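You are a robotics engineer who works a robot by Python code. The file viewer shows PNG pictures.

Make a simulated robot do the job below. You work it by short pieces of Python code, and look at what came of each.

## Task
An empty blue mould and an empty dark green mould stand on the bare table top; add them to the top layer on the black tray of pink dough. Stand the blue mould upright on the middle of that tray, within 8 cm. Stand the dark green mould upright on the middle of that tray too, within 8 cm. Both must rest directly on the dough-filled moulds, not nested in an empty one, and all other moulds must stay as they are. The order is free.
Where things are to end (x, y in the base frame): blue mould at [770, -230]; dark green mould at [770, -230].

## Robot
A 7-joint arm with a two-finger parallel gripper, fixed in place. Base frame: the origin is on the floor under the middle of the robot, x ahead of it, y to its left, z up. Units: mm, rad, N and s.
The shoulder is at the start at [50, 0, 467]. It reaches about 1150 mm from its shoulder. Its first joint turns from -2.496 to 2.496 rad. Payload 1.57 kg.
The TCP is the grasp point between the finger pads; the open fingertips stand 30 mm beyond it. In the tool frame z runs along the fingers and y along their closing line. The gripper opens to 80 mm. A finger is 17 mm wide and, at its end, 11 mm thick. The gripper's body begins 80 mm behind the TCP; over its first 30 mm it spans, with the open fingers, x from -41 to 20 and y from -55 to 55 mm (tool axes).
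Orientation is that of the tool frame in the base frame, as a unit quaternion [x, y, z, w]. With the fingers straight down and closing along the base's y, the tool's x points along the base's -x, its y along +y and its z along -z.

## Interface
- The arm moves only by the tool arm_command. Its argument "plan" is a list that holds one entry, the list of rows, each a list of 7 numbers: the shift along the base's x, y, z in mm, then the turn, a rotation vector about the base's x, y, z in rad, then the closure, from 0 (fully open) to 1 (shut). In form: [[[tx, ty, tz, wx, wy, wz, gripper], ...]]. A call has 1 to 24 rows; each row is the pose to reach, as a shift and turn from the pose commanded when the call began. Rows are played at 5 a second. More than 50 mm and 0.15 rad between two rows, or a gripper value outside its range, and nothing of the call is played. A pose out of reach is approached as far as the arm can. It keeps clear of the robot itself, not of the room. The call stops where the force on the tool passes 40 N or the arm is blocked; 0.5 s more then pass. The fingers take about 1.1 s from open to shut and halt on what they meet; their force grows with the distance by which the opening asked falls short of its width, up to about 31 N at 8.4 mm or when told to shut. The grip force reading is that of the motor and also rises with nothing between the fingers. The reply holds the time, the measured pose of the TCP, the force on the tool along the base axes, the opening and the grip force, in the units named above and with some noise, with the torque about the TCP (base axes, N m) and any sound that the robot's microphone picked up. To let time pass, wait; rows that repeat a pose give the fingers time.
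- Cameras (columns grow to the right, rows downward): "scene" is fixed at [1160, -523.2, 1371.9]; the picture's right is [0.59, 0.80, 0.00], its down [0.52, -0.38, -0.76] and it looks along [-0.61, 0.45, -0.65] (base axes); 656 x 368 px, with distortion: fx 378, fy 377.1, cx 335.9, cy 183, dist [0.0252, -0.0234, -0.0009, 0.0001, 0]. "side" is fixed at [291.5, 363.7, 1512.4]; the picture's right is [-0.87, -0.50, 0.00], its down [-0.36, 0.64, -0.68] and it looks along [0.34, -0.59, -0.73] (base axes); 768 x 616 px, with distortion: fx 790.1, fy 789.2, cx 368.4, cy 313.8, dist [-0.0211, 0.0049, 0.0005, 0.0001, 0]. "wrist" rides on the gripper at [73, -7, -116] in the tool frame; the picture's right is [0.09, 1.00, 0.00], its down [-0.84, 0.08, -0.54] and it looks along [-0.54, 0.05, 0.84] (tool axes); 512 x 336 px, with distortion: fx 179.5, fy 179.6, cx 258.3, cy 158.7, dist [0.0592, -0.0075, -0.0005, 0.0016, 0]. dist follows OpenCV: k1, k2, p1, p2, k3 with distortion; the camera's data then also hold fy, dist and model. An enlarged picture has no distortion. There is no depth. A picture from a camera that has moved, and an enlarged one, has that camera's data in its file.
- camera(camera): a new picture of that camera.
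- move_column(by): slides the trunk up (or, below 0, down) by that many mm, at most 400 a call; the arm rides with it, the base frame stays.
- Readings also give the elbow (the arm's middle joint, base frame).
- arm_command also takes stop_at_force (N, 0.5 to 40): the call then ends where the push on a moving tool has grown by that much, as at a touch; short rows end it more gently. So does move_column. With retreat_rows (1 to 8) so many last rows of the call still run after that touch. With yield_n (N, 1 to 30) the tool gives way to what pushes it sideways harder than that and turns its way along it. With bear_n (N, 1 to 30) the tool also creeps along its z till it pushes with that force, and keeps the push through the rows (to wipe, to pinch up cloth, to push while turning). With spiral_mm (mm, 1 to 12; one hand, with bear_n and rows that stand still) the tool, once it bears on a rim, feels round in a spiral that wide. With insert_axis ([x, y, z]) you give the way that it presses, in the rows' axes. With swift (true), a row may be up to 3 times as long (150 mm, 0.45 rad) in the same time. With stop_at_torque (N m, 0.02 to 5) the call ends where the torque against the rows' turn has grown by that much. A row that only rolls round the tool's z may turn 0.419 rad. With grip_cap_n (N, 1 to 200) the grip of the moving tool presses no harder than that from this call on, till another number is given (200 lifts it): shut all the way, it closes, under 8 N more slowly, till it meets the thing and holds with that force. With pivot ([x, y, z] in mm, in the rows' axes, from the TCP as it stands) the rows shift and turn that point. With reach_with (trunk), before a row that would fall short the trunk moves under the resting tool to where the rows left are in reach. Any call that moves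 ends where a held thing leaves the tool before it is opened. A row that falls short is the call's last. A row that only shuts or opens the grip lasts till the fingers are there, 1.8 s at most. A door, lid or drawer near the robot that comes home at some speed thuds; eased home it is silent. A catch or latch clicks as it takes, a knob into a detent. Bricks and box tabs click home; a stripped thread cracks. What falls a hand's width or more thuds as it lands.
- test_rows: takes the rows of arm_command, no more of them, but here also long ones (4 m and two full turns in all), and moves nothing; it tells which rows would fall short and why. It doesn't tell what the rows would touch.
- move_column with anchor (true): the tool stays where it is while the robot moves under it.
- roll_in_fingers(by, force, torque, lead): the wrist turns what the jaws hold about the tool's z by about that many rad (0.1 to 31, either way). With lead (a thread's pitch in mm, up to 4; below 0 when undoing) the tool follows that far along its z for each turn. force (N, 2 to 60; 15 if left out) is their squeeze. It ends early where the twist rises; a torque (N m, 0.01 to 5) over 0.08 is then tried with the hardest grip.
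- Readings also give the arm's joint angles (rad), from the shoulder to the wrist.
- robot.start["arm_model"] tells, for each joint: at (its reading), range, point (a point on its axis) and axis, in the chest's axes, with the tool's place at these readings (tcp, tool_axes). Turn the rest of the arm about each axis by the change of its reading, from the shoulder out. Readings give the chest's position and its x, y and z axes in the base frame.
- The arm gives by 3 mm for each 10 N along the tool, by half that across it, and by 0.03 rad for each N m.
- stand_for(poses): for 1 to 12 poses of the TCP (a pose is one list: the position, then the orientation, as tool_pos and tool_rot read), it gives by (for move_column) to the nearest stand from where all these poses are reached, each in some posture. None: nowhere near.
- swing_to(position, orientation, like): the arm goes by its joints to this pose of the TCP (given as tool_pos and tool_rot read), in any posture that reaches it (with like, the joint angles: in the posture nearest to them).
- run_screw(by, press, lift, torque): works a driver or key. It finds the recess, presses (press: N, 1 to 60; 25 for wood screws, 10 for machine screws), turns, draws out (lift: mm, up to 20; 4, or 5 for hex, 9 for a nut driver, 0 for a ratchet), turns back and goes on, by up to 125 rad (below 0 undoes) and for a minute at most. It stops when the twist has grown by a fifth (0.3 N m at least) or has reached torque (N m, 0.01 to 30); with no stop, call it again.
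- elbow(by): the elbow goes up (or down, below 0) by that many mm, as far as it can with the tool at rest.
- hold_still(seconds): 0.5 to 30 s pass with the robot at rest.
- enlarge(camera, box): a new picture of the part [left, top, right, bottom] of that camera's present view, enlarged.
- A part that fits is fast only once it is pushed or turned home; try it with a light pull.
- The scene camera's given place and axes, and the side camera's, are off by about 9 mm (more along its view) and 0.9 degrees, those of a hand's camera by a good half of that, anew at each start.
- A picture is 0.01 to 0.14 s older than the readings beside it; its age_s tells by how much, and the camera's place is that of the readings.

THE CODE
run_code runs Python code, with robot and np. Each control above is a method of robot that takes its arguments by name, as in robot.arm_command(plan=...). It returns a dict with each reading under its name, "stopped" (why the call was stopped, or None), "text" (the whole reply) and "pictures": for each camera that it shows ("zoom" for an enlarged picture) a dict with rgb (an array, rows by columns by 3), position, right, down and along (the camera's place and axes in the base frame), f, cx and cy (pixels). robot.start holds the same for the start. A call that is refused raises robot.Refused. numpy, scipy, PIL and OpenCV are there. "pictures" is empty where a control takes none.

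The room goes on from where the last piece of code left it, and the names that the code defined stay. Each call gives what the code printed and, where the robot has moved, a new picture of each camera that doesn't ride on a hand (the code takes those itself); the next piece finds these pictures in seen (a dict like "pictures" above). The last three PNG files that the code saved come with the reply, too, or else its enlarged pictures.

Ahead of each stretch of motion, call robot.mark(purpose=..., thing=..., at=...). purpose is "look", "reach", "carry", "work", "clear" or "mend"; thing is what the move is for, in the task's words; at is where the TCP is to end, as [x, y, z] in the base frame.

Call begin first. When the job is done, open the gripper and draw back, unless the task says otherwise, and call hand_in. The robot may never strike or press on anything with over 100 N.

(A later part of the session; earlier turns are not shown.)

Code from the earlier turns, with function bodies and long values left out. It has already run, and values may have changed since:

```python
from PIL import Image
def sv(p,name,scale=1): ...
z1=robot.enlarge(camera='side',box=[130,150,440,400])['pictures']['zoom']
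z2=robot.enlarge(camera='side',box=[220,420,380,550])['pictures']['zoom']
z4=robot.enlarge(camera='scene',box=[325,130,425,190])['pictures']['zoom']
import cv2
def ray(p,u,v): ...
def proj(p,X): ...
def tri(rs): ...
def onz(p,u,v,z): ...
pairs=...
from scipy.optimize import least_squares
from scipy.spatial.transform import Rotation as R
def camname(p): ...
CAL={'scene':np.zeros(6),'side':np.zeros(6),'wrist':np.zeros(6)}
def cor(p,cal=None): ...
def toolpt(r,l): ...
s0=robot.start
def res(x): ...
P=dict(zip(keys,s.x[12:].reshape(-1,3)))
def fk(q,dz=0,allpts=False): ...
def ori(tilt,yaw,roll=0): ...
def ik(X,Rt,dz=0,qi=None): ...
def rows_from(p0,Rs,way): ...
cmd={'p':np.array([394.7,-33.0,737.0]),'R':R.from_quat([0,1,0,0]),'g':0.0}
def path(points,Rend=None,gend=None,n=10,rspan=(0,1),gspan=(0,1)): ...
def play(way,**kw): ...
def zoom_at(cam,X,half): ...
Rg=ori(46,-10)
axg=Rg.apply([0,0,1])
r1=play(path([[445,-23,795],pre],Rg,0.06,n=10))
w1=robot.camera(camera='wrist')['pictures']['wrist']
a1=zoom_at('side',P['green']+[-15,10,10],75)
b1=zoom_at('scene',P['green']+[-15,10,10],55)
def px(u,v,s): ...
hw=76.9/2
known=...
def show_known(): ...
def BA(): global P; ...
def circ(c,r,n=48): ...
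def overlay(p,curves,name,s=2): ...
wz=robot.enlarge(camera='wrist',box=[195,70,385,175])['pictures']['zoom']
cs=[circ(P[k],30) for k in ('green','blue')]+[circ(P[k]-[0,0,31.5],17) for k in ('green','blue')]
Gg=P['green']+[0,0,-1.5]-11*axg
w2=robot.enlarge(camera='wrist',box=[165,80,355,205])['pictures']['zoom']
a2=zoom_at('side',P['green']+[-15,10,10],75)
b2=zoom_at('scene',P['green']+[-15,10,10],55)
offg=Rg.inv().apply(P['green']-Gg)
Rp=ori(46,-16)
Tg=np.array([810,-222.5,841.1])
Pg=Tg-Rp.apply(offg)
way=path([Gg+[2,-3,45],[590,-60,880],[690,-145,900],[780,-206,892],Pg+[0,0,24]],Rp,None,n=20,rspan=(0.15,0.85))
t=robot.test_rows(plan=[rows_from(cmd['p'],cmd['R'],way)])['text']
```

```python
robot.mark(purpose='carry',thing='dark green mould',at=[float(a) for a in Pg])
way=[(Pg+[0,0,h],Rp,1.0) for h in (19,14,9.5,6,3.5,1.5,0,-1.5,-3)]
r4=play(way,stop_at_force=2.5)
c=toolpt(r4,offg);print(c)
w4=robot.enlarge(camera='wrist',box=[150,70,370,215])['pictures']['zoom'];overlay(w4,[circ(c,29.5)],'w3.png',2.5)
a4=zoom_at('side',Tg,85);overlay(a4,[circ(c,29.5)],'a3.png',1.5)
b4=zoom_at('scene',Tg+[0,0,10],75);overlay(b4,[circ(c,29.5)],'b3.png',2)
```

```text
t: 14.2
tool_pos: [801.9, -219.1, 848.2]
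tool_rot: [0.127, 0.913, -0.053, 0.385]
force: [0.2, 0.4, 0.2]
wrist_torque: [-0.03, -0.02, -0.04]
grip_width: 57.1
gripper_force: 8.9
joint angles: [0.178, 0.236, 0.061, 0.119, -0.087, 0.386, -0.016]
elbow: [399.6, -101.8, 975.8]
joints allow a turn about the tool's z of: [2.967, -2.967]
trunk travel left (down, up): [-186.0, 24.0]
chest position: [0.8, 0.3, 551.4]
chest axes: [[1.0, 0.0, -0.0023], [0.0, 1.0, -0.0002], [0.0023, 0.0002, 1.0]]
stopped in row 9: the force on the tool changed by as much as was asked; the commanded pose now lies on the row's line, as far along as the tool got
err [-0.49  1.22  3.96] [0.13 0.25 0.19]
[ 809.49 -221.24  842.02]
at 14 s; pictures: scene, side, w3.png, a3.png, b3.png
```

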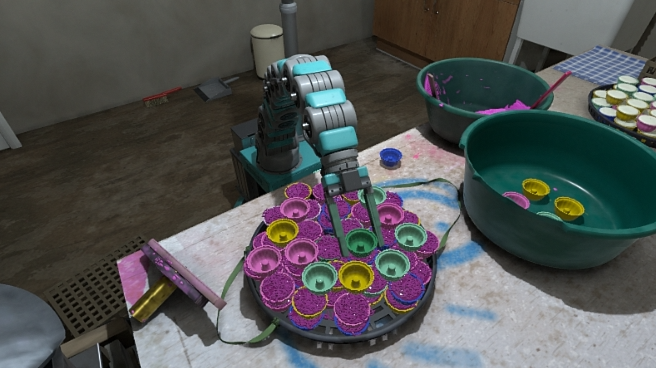

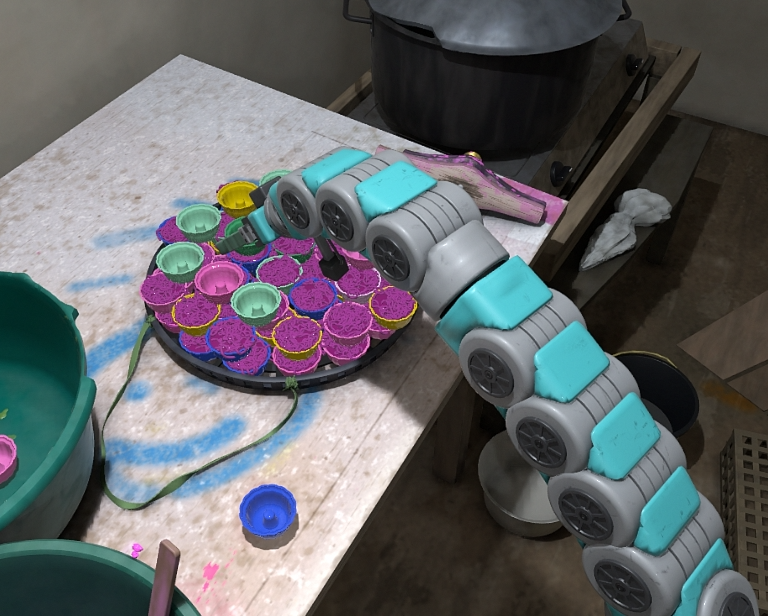

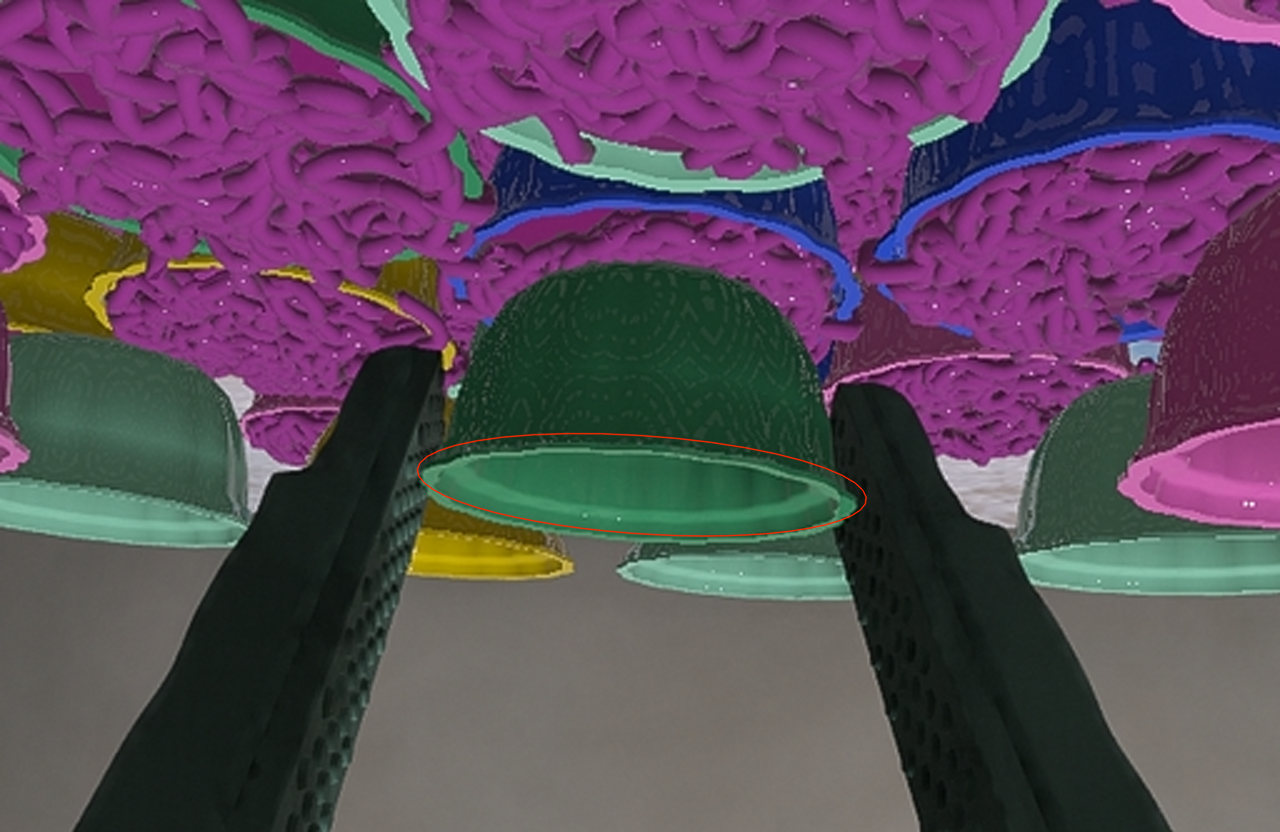

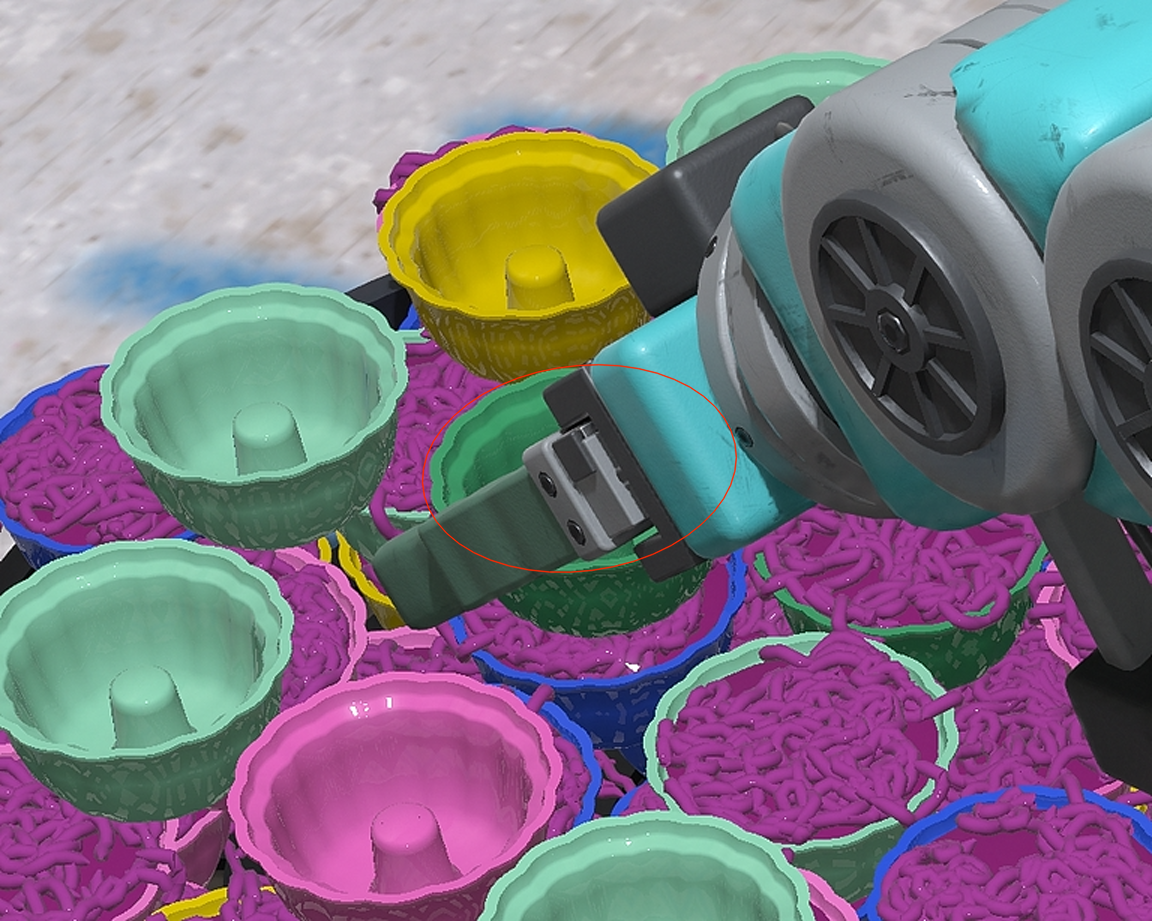

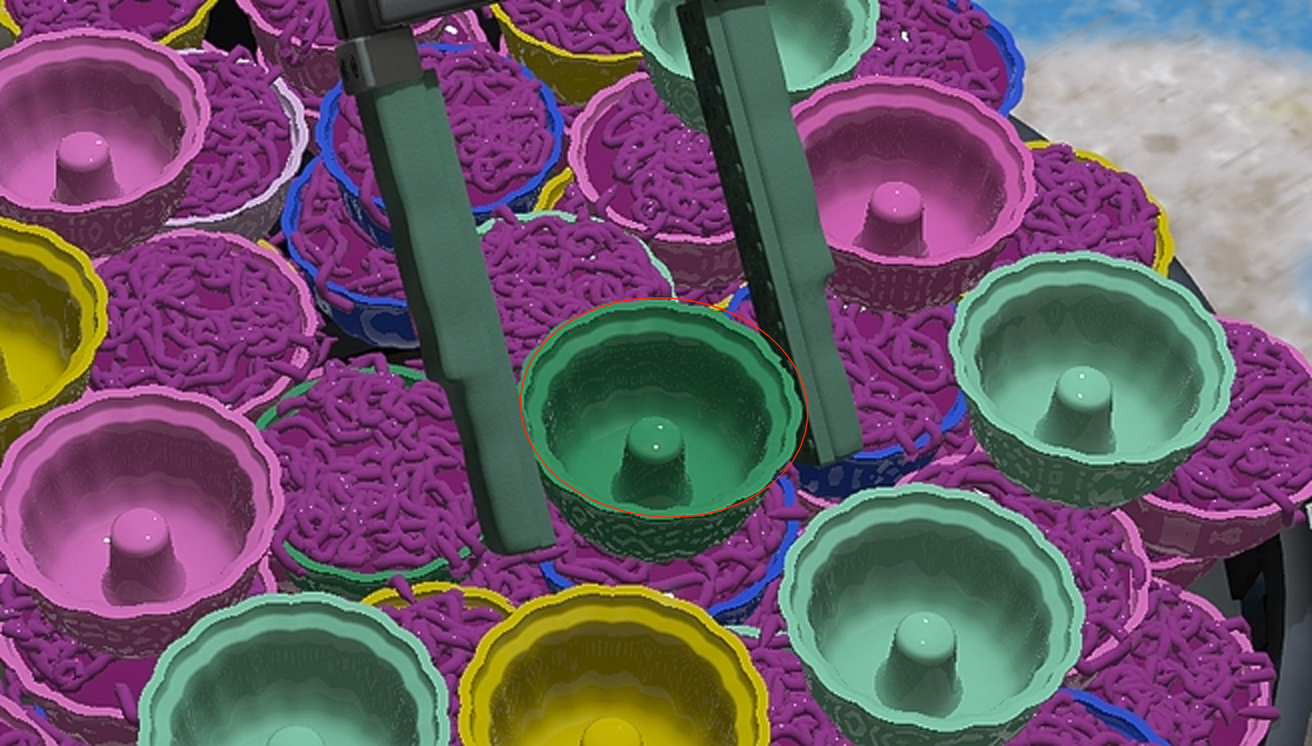

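```python
sc=cor(s0['pictures']['scene']);sd=cor(s0['pictures']['side'])
print('spoon tip',tri([ray(sc,569,73),ray(sd,168,545)]))
for z in (850,900):
    print(z,[onz(sd,u,v,z) for u,v in ((97,385),(60,460),(70,541),(150,565),(200,612))])
for T in (36,38,40):
    Rb=ori(T,-2);axb=Rb.apply([0,0,1]);Gb=P['blue']+[0,0.5,-1.5]-11*axb;Rq=ori(T,-16)
    offb=Rb.inv().apply(P['blue']+[0,0.5,0]-Gb)
    Tb=np.array([745,-207,841.5]);Pb=Tb-Rq.apply(offb)
    way=[(cmd['p']+[-22,6,38],Rp,0),([700,-150,905],ori((46+T)/2,-12),0),([590,10,880],Rb,0),(Gb-50*axb,Rb,0),(Gb,Rb,0),(Gb+[0,-3,45],Rb,0),([600,10,880],Rb,0),([670,-110,900],ori(T,-10),0),([725,-192,892],Rq,0),(Pb+[0,0,24],Rq,0),(Pb+[0,0,-4],Rq,0),(Pb+[-22,6,40],Rq,0),(Pb+[-90,26,85],Rq,0)]
    print(T,robot.test_rows(plan=[rows_from(cmd['p'],cmd['R'],way)])['text'])
```

```text
spoon tip (array([699.83, 255.56, 973.17]), [np.float64(146.92851366008182), np.float64(146.928513660082)])
850 [array([796.52,  62.98, 850.  ]), array([763.78, 150.19, 850.  ]), array([694.04, 208.41, 850.  ]), array([616.05, 189.96, 850.  ]), array([551.59, 201.38, 850.  ])]
900 [array([758.35,  85.36, 900.  ]), array([728.08, 165.96, 900.  ]), array([663.63, 219.78, 900.  ]), array([591.54, 202.72, 900.  ]), array([531.97, 213.27, 900.  ])]
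36 every row is in reach
38 every row is in reach
40 every row is in reach
at 14 s; pictures: scene, side
```

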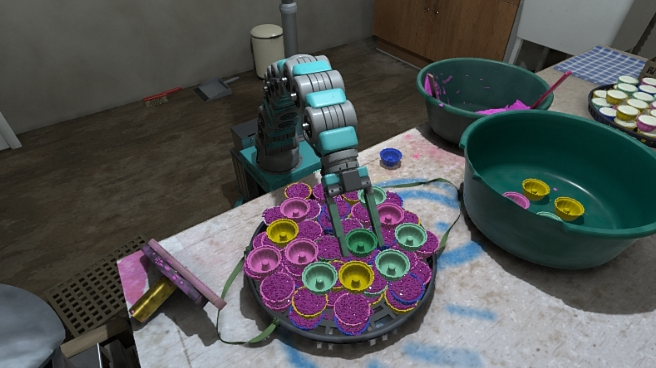

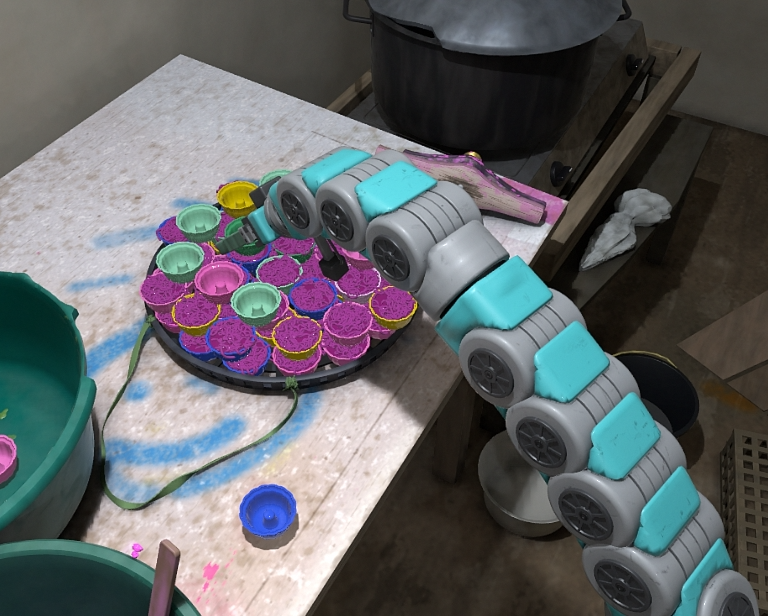

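```python
T=38
Rb=ori(T,-2);axb=Rb.apply([0,0,1]);Gb=P['blue']+[0,0.5,-1.5]-11*axb;Rq=ori(T,-16)
cmd['p']=np.array([802.4,-220.3,846.8])
up=cmd['p']+[-24,7,42]
robot.mark(purpose='clear',thing='dark green mould',at=[float(a) for a in up])
here=cmd['p'].copy();cmd['g']=0.1
r5=play([(here,Rp,0.1)]+path([up],n=5))
if not r5['stopped']:
    robot.mark(purpose='reach',thing='blue mould',at=[float(a) for a in Gb])
    r6=play(path([[700,-140,902],[590,5,875],Gb-50*axb],Rb,0.0,n=15,gspan=(0.2,0.6)))
    cs=[circ(P['blue'],29.5)]
    w6=robot.enlarge(camera='wrist',box=[165,70,355,195])['pictures']['zoom'];overlay(w6,cs,'w3.png',2.5)
    cs=[circ([809.5,-221.5,841.2],29.5)]+[circ(P[k],29.5) for k in P if k.startswith('e_')]
    a6=zoom_at('side',Tg+[-30,0,-10],100);overlay(a6,cs,'a3.png',1.5)
    b6=zoom_at('scene',Tg+[-10,0,0],90);overlay(b6,cs,'b3.png',2)
```

```text
t: 16.3
tool_pos: [779.1, -212.5, 888.7]
tool_rot: [0.127, 0.913, -0.054, 0.384]
force: [0.3, -0.8, 0.3]
wrist_torque: [-0.03, -0.04, -0.01]
grip_width: 71.8
gripper_force: 0.1
joint angles: [0.178, 0.223, 0.058, 0.099, -0.087, 0.424, -0.017]
elbow: [379.2, -95.2, 992.9]
joints allow a turn about the tool's z of: [3.142, -2.967]
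trunk travel left (down, up): [-186.0, 24.0]
chest position: [0.8, 0.3, 551.4]
chest axes: [[1.0, 0.0, -0.0023], [0.0, 1.0, -0.0002], [0.0023, 0.0002, 1.0]]
err [ 0.7  0.8 -0.1] [0.04 0.37 0.14]
t: 20.1
tool_pos: [549.7, 67.0, 821.5]
tool_rot: [0.018, 0.945, -0.007, 0.327]
force: [-0.4, -0.6, -0.6]
wrist_torque: [-0.01, -0.03, 0.05]
grip_width: 79.9
gripper_force: 0.2
joint angles: [-0.103, -0.035, -0.091, 0.422, 0.089, 0.298, 0.152]
elbow: [150.7, 54.8, 1058.8]
joints allow a turn about the tool's z of: [1.047, -3.84]
trunk travel left (down, up): [-186.0, 24.0]
chest position: [-0.9, 1.6, 551.0]
chest axes: [[1.0, 0.0, -0.0005], [0.0, 1.0, -0.0013], [0.0005, 0.0013, 1.0]]
err [ 1.16  1.34 -0.77] [-0.09 -0.17 -0.21]
at 20 s; pictures: scene, side, w3.png, a3.png, b3.png
```

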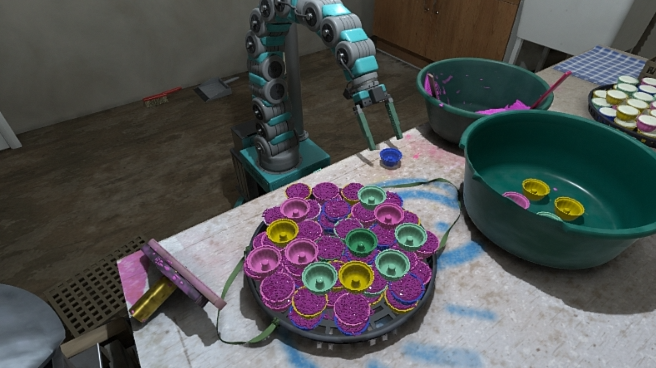

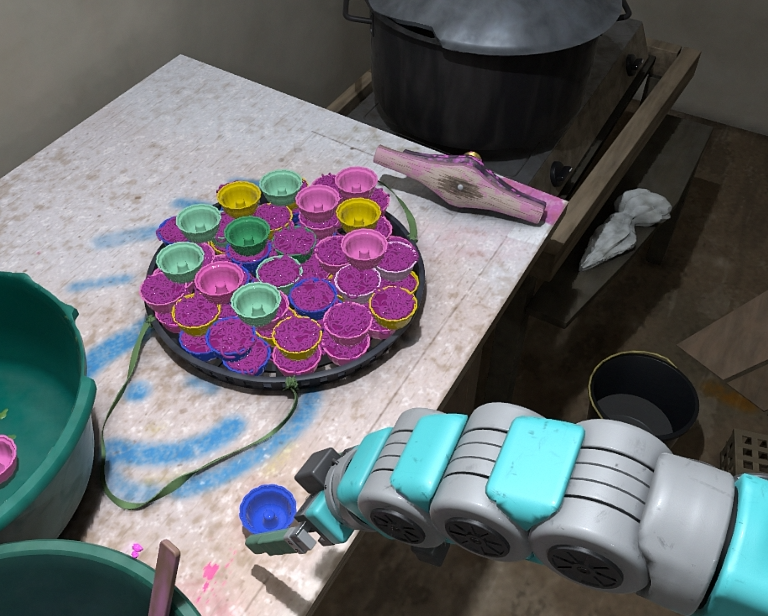

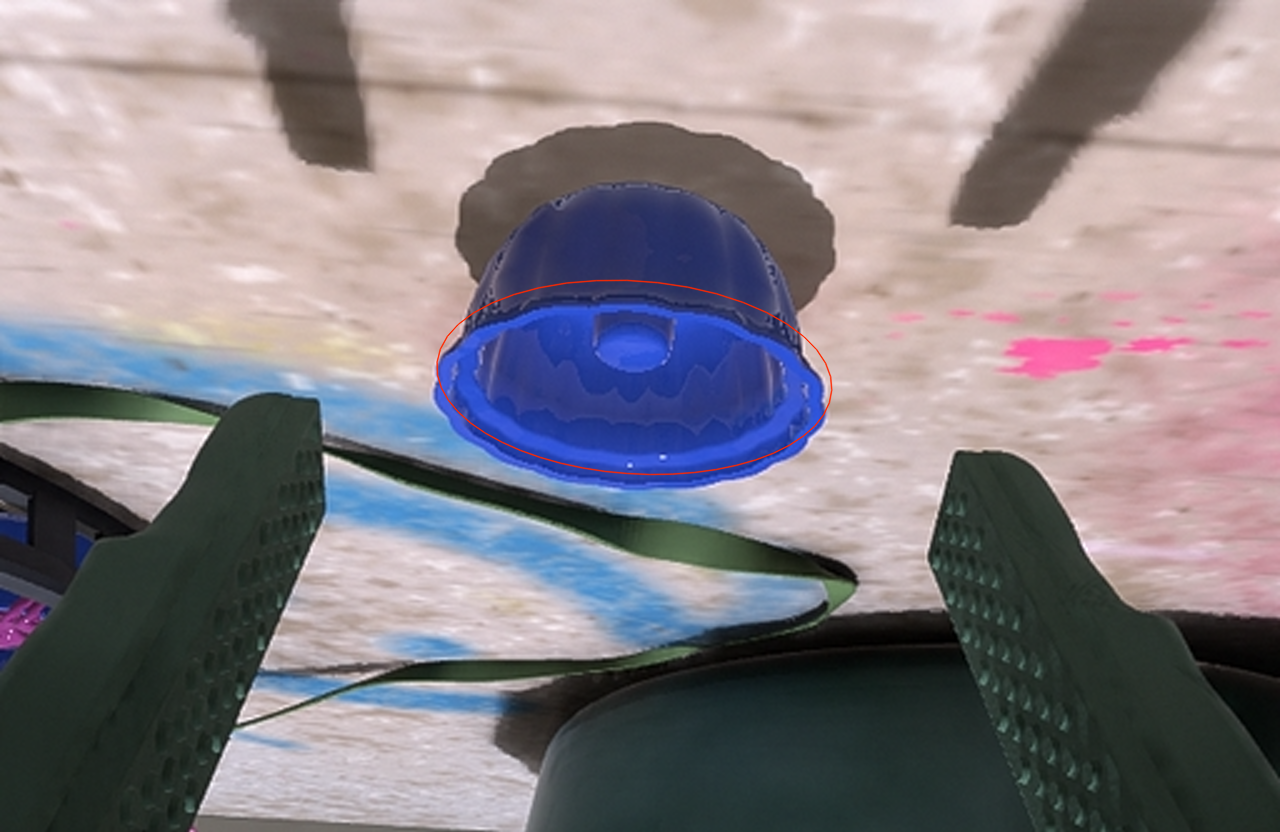

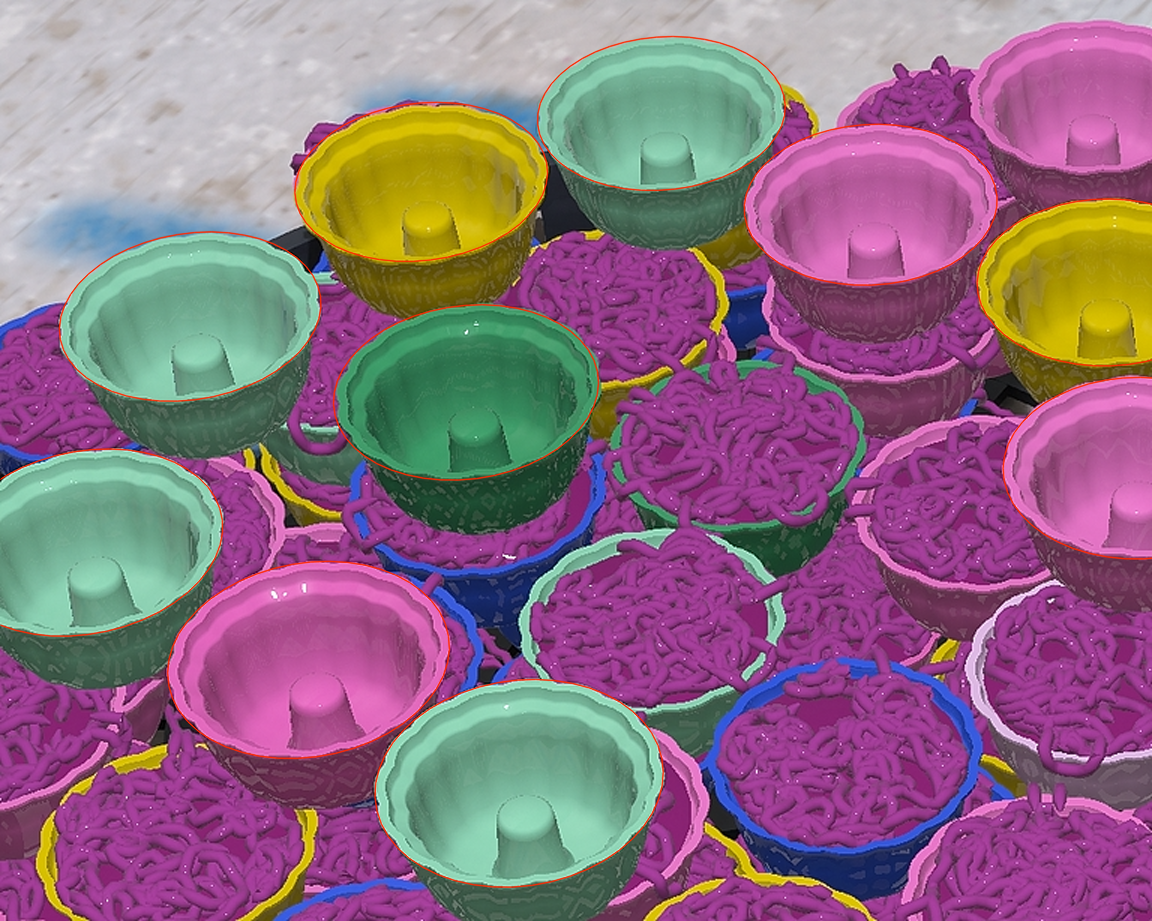

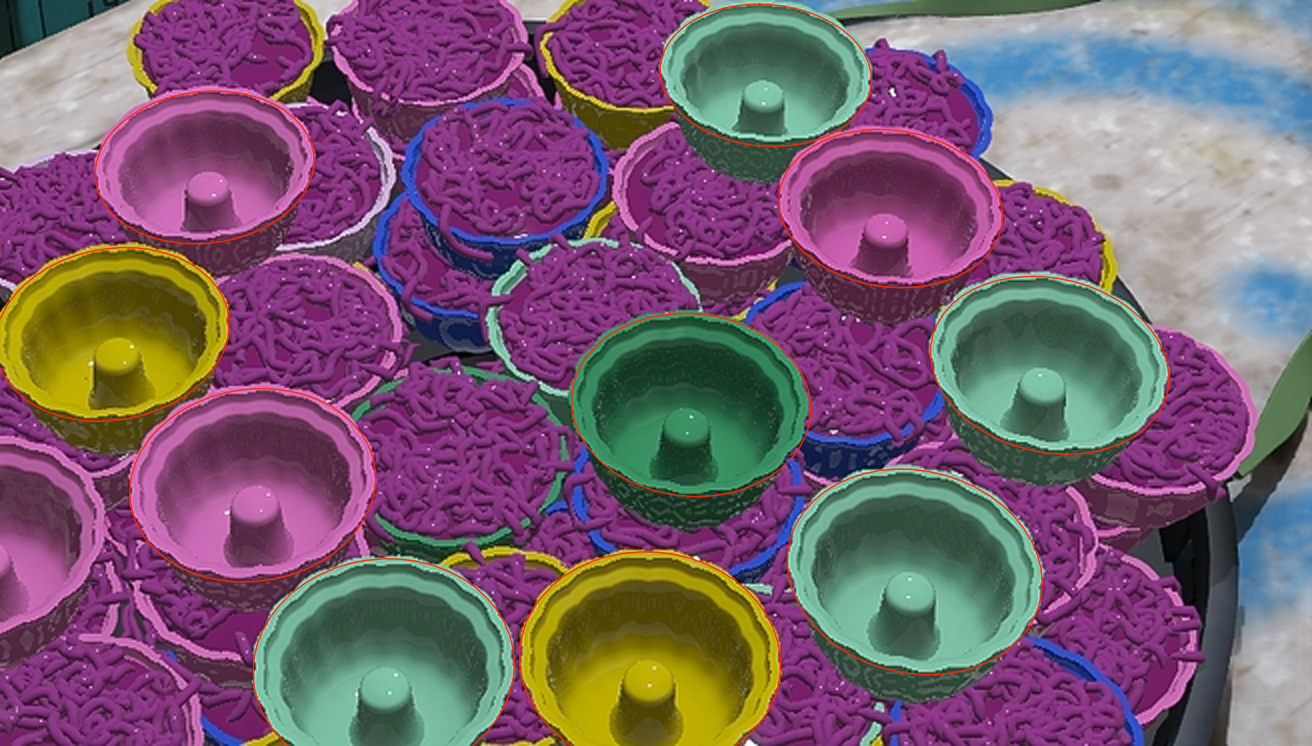

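```python
cmd['p']=cmd['p']+[1,1.2,-0.5]
Gb=P['blue']+[0,0,-1.0]-11*axb
offb=Rb.inv().apply(P['blue']+[0,0,0.5]-Gb)
Tb=np.array([745,-209,841.3]);Pb=Tb-Rq.apply(offb)
robot.mark(purpose='reach',thing='blue mould',at=[float(a) for a in Gb])
r7=play(path([Gb],n=6)+[(Gb,Rb,1.0)],grip_cap_n=10)
if not r7['stopped'] and 55<r7['grip_width']<60.5 and r7['gripper_force']>6:
    way=path([Gb+[1,-3,45],[606,15,880],[675,-110,900],[725,-190,892],Pb+[0,0,26]],Rq,None,n=20,rspan=(0.15,0.85))
    t=robot.test_rows(plan=[rows_from(cmd['p'],cmd['R'],way)])['text'];print(t)
    if 'every row' in t:
        robot.mark(purpose='carry',thing='blue mould',at=[float(a) for a in Pb])
        r8=play(way)
        c=toolpt(r8,offb);print(c)
        w3=robot.enlarge(camera='wrist',box=[150,70,370,215])['pictures']['zoom'];overlay(w3,[circ(c,29.5)],'w3.png',2.5)
        a3=zoom_at('side',Tb,85);overlay(a3,[circ(c,29.5)],'a3.png',1.5)
        b3=zoom_at('scene',Tb+[0,0,10],75);overlay(b3,[circ(c,29.5)],'b3.png',2)
```

```text
t: 23.9
tool_pos: [578.8, 64.5, 784.2]
tool_rot: [0.017, 0.946, -0.008, 0.325]
force: [-0.3, -0.3, -0.2]
wrist_torque: [-0.01, 0.03, -0.02]
grip_width: 55.7
gripper_force: 8.4
joint angles: [-0.096, -0.009, -0.089, 0.433, 0.086, 0.262, 0.148]
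elbow: [188.9, 55.8, 1041.0]
joints allow a turn about the tool's z of: [3.491, -3.84]
trunk travel left (down, up): [-186.0, 24.0]
chest position: [-0.8, 1.6, 551.0]
chest axes: [[1.0, 0.0, -0.0007], [0.0, 1.0, -0.0013], [0.0007, 0.0013, 1.0]]
err [-0.51  0.42  0.83] [-0.23  0.08 -0.14]
every row is in reach
t: 26.0
tool_pos: [607.0, 14.1, 879.8]
tool_rot: [0.041, 0.945, -0.015, 0.323]
force: [0.1, 0.5, 0.7]
wrist_torque: [-0.01, 0.0, -0.03]
grip_width: 43.6
gripper_force: 0.1
joint angles: [0.01, 0.026, -0.049, 0.316, 0.026, 0.38, 0.117]
elbow: [208.2, 25.8, 1066.7]
joints allow a turn about the tool's z of: [3.316, -3.491]
trunk travel left (down, up): [-186.0, 24.0]
chest position: [-0.6, 1.5, 551.0]
chest axes: [[1.0, 0.0, -0.001], [0.0, 1.0, -0.0012], [0.001, 0.0012, 1.0]]
stopped in row 8: the held thing left the tool; the commanded pose is now the measured one
err [-131.49  221.23    5.33] [-0.06  0.27 10.99]
[613.71  13.5  872.6 ]
at 27 s; pictures: scene, side, w3.png, a3.png, b3.png
```

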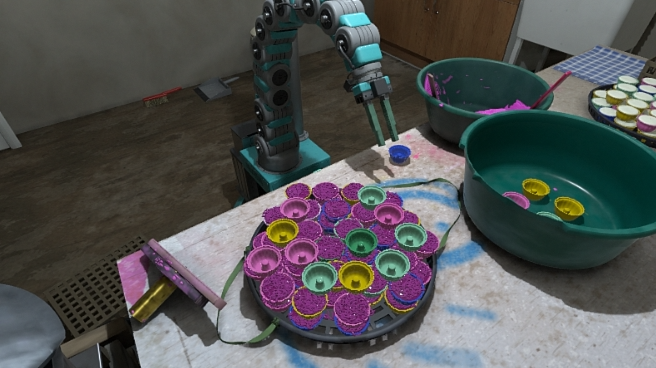

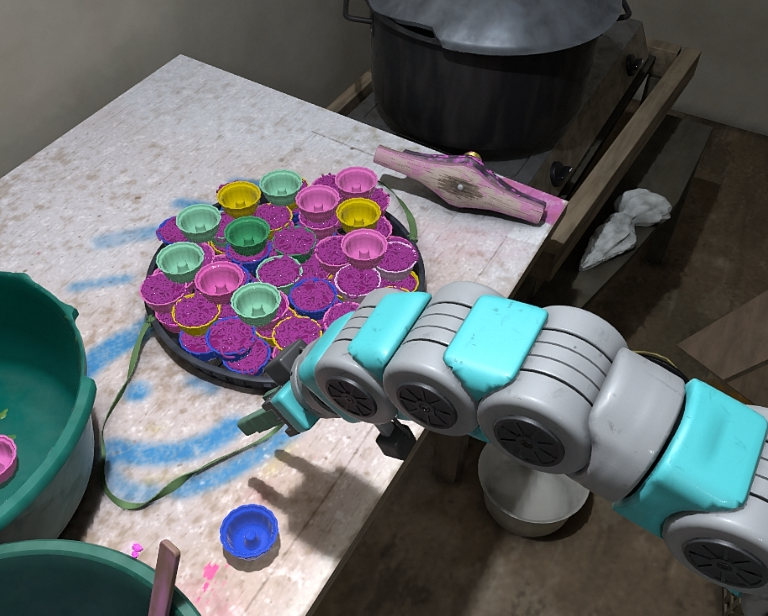

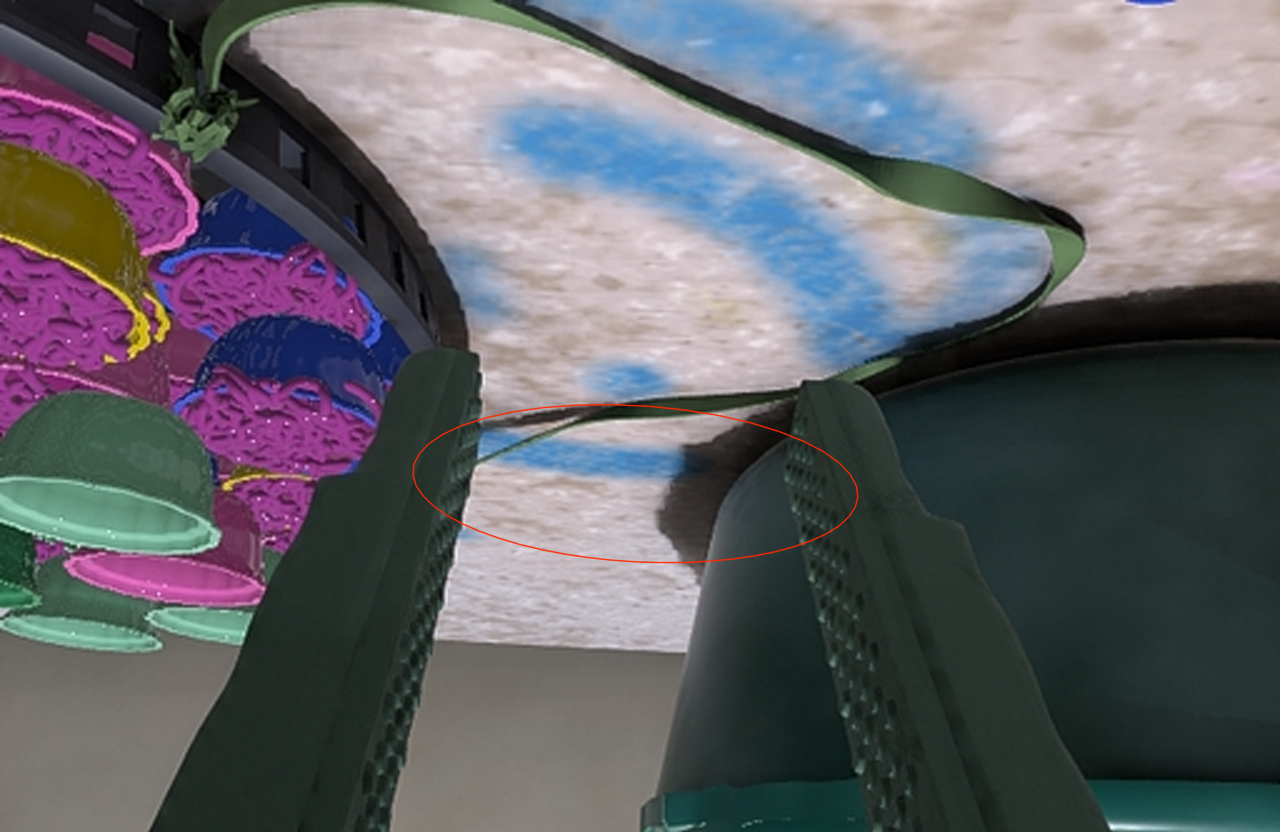

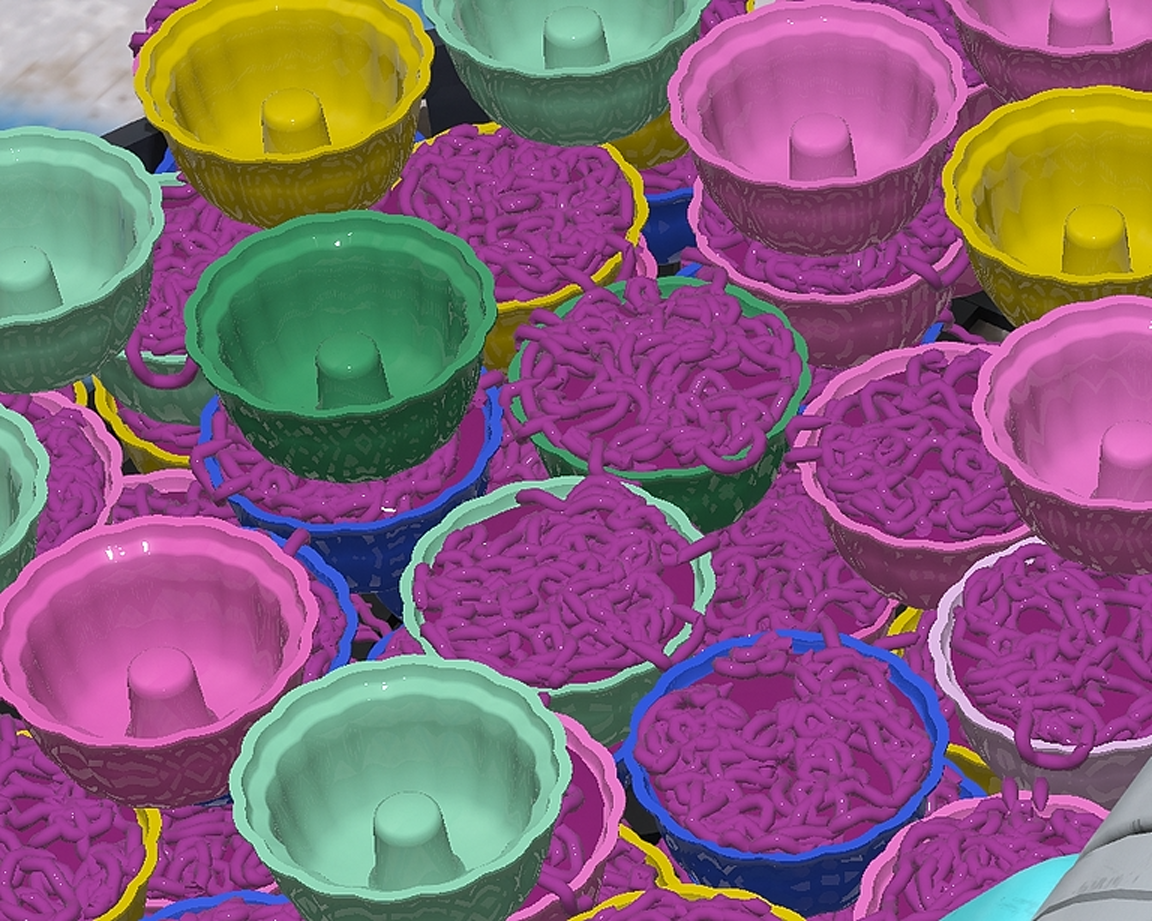

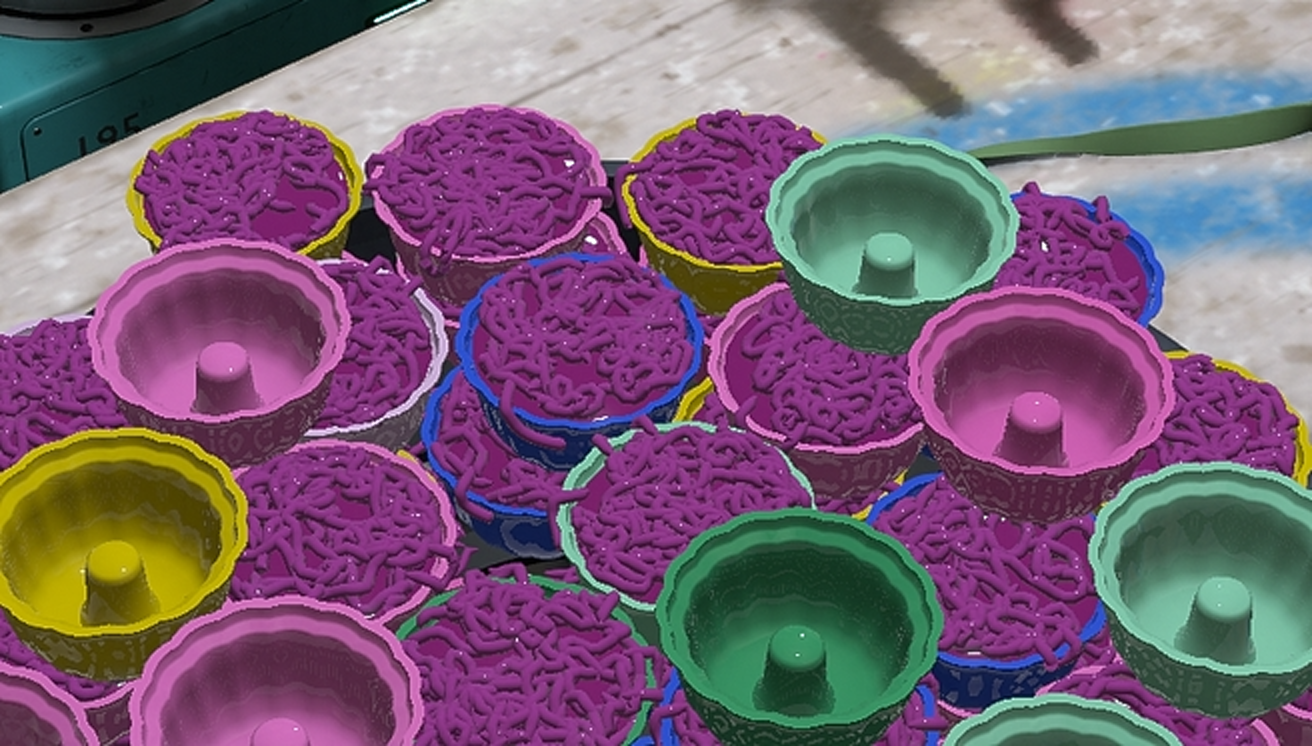

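```python
cmd['p']=np.array(r8['tool_pos']);cmd['R']=R.from_quat(r8['tool_rot']);cmd['g']=1-43.6/80
g=onz(cor(seen['side']),249,529,776);print(g)
a9=zoom_at('side',g,64);b9=zoom_at('scene',g,55)
def mask(p,col):
    im=p['rgb'].astype(int);r,gg,b=im[...,0],im[...,1],im[...,2]
    m=(b>r+45)&(b>gg+45) if col=='blue' else (gg>r+25)&(gg>b+10)&(r<0.62*gg)
    return cv2.morphologyEx(m.astype(np.uint8),cv2.MORPH_CLOSE,np.ones((3,3),np.uint8))
def rimprof(p,col,c):
    m=cv2.GaussianBlur(mask(p,col).astype(np.float32),(0,0),0.8);q=cor(p)
    az=np.arctan2(*(c-q['position'])[1::-1]);A=az+np.radians(np.arange(-100,101,1.0));rr=np.arange(26,35,0.05);out=[]
    from scipy.ndimage import map_coordinates
    for a in A:
        uv=proj(q,c+np.stack([rr*np.cos(a),rr*np.sin(a),0*rr],1));v=map_coordinates(m,[uv[:,1],uv[:,0]],order=1)
        i=np.where(v>0.5)[0];out.append(rr[i[-1]] if len(i) else np.nan)
    out=np.array(out);ok=np.isfinite(out);A=A[ok];out=out[ok];best=None
    for n in range(10,25):
        M=np.stack([A*0+1,np.cos(A),np.sin(A),np.cos(n*A),np.sin(n*A)],1);x=np.linalg.lstsq(M,out,rcond=None)[0];e=np.std(M@x-out)
        if best is None or e<best[0]: best=(round(e,2),n,x[:3],round(np.hypot(x[3],x[4]),2),round(np.degrees(np.arctan2(x[4],x[3]))/n,1))
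    return best
print('green before',rimprof(z2,'green',P['green']))
print('green placed',rimprof(a3,'green',np.array([809.5,-221.5,841.2])))
print('blue before',rimprof(z2,'blue',P['blue']),rimprof(z4,'blue',P['blue']))
print('blue now',rimprof(a9,'blue',g),rimprof(b9,'blue',g))
overlay(a9,[circ(g,29.5)],'a3.png',1.5);overlay(b9,[circ(g,29.5)],'b3.png',2)
w9=robot.camera(camera='wrist')['pictures']['wrist'];overlay(w9,[circ(g,29.5)],'w3.png',2.5)
```

```text
[590.38  91.23 776.  ]
green before (np.float64(0.13), 16, array([29.31,  0.74, -0.69]), np.float64(0.34), np.float64(-11.1))
green placed (np.float64(0.11), 16, array([29.12, -0.5 , -0.4 ]), np.float64(0.37), np.float64(4.8))
blue before (np.float64(0.12), 16, array([29.45,  0.68, -0.55]), np.float64(0.35), np.float64(1.0)) (np.float64(0.17), 16, array([29.4 , -1.24,  0.65]), np.float64(0.3), np.float64(1.3))
blue now (np.float64(0.13), 16, array([29.49, -0.6 ,  1.05]), np.float64(0.34), np.float64(6.5)) (np.float64(0.14), 17, array([29.33, -2.03,  1.74]), np.float64(0.32), np.float64(-7.8))
at 28 s; pictures: a3.png, b3.png, w3.png
```

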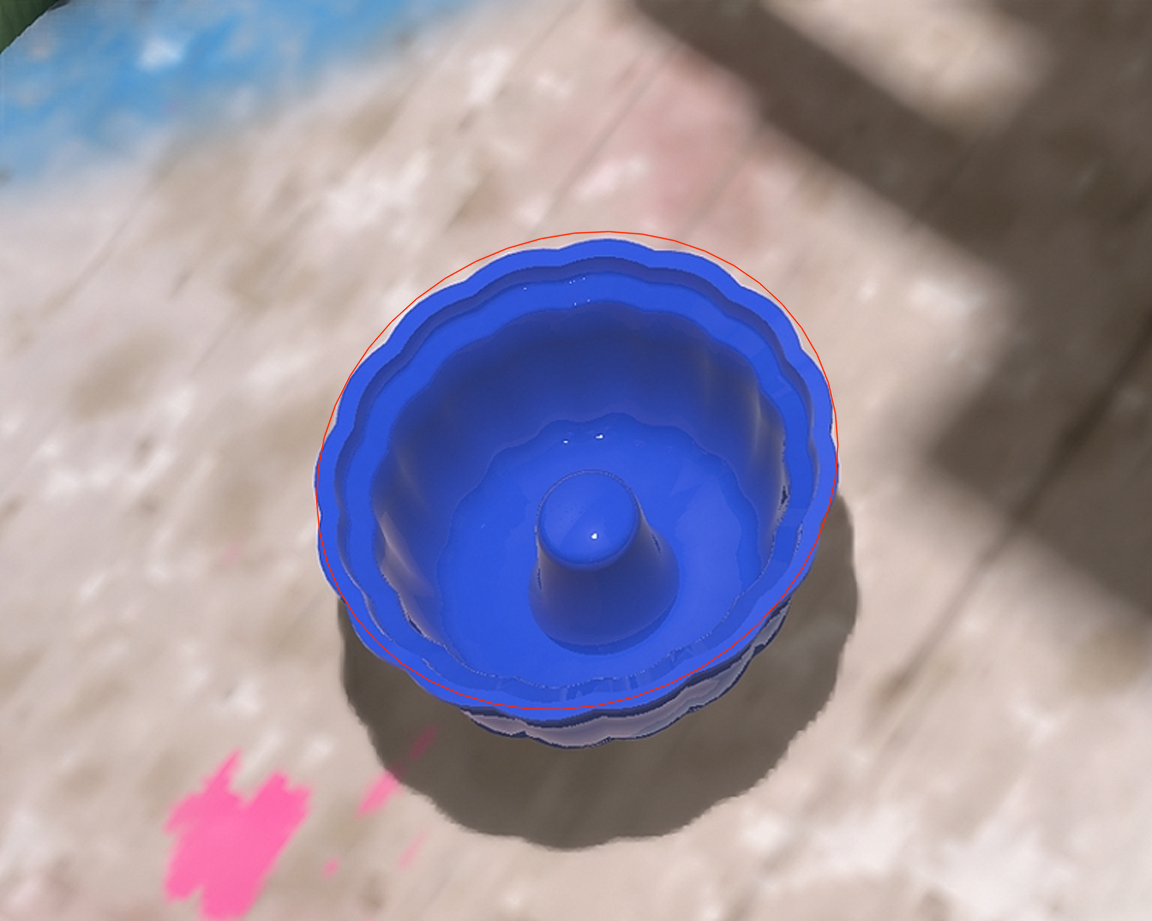

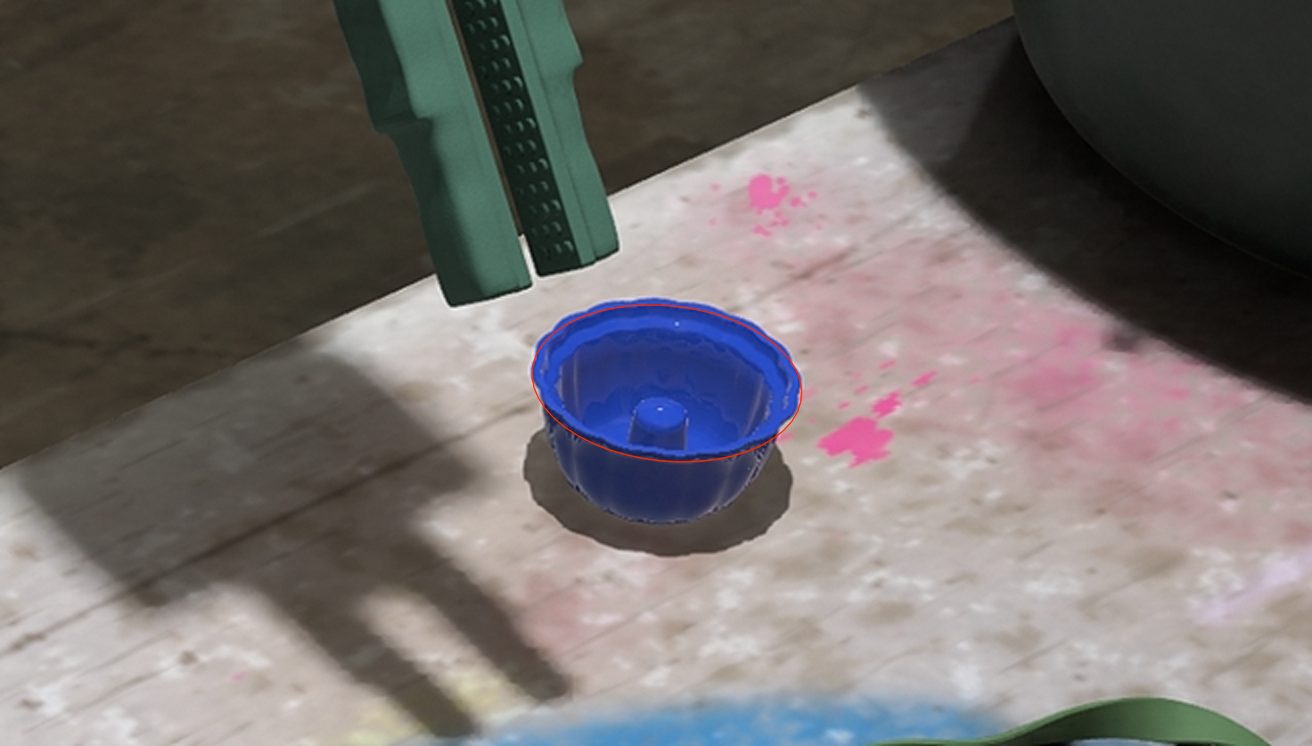

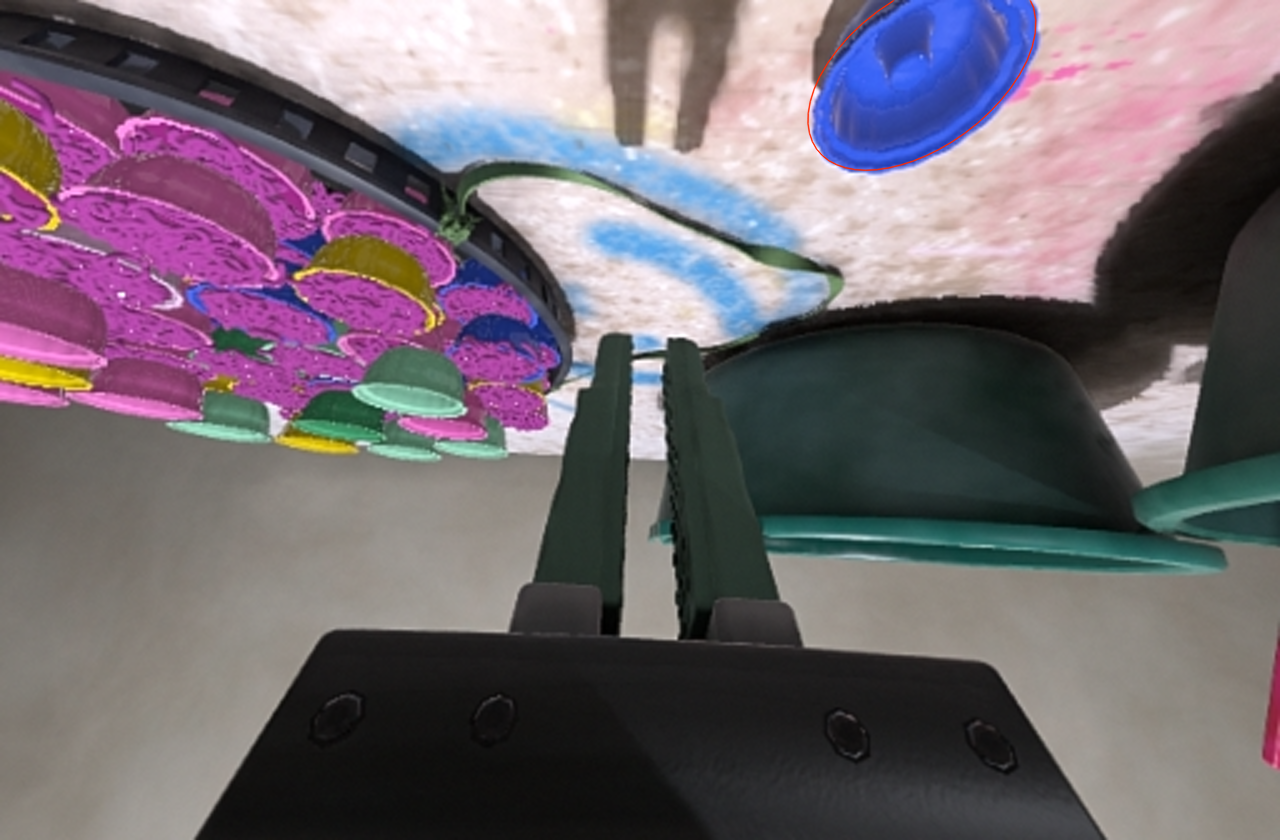

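```python
B=np.array([589.3,92.5,775.7])
Rb=ori(46,7);axb=Rb.apply([0,0,1]);Rq=ori(46,-16)
Gb=B+[0,0,-1.0]-9*axb
offb=Rb.inv().apply(B-Gb);Pb=Tb-Rq.apply(offb)
cmd['g']=0.0
way=path([[570,72,850],Gb-48*axb,Gb-24*axb,Gb],Rb,0.0,n=15,rspan=(0,0.6))
t=robot.test_rows(plan=[rows_from(cmd['p'],cmd['R'],way)])['text'];print(t)
if 'every row' in t:
    robot.mark(purpose='mend',thing='blue mould',at=[float(a) for a in Gb])
    r9=play(path([[572,72,850],Gb-48*axb],Rb,0.0,n=9),grip_cap_n=10)
    w6=robot.enlarge(camera='wrist',box=[165,70,355,195])['pictures']['zoom'];overlay(w6,[circ(B+[0,0,1.3],29.5)],'w3.png',2.5)
```

```text
every row is in reach
t: 30.5
tool_pos: [548.0, 88.9, 815.3]
tool_rot: [-0.058, 0.919, 0.022, 0.39]
force: [0.2, -0.6, 0.5]
wrist_torque: [0.01, -0.03, 0.01]
grip_width: 79.6
gripper_force: 0.0
joint angles: [-0.168, -0.059, -0.044, 0.475, 0.061, 0.206, 0.03]
elbow: [132.6, 34.4, 1052.1]
joints allow a turn about the tool's z of: [0.698, -3.84]
trunk travel left (down, up): [-186.0, 24.0]
chest position: [-1.1, 1.6, 551.0]
chest axes: [[1.0, 0.0, -0.0003], [0.0, 1.0, -0.0013], [0.0003, 0.0013, 1.0]]
err [-0.6  1.4  1. ] [-0.28 -0.01  0.11]
at 31 s; pictures: scene, side, w3.png
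```

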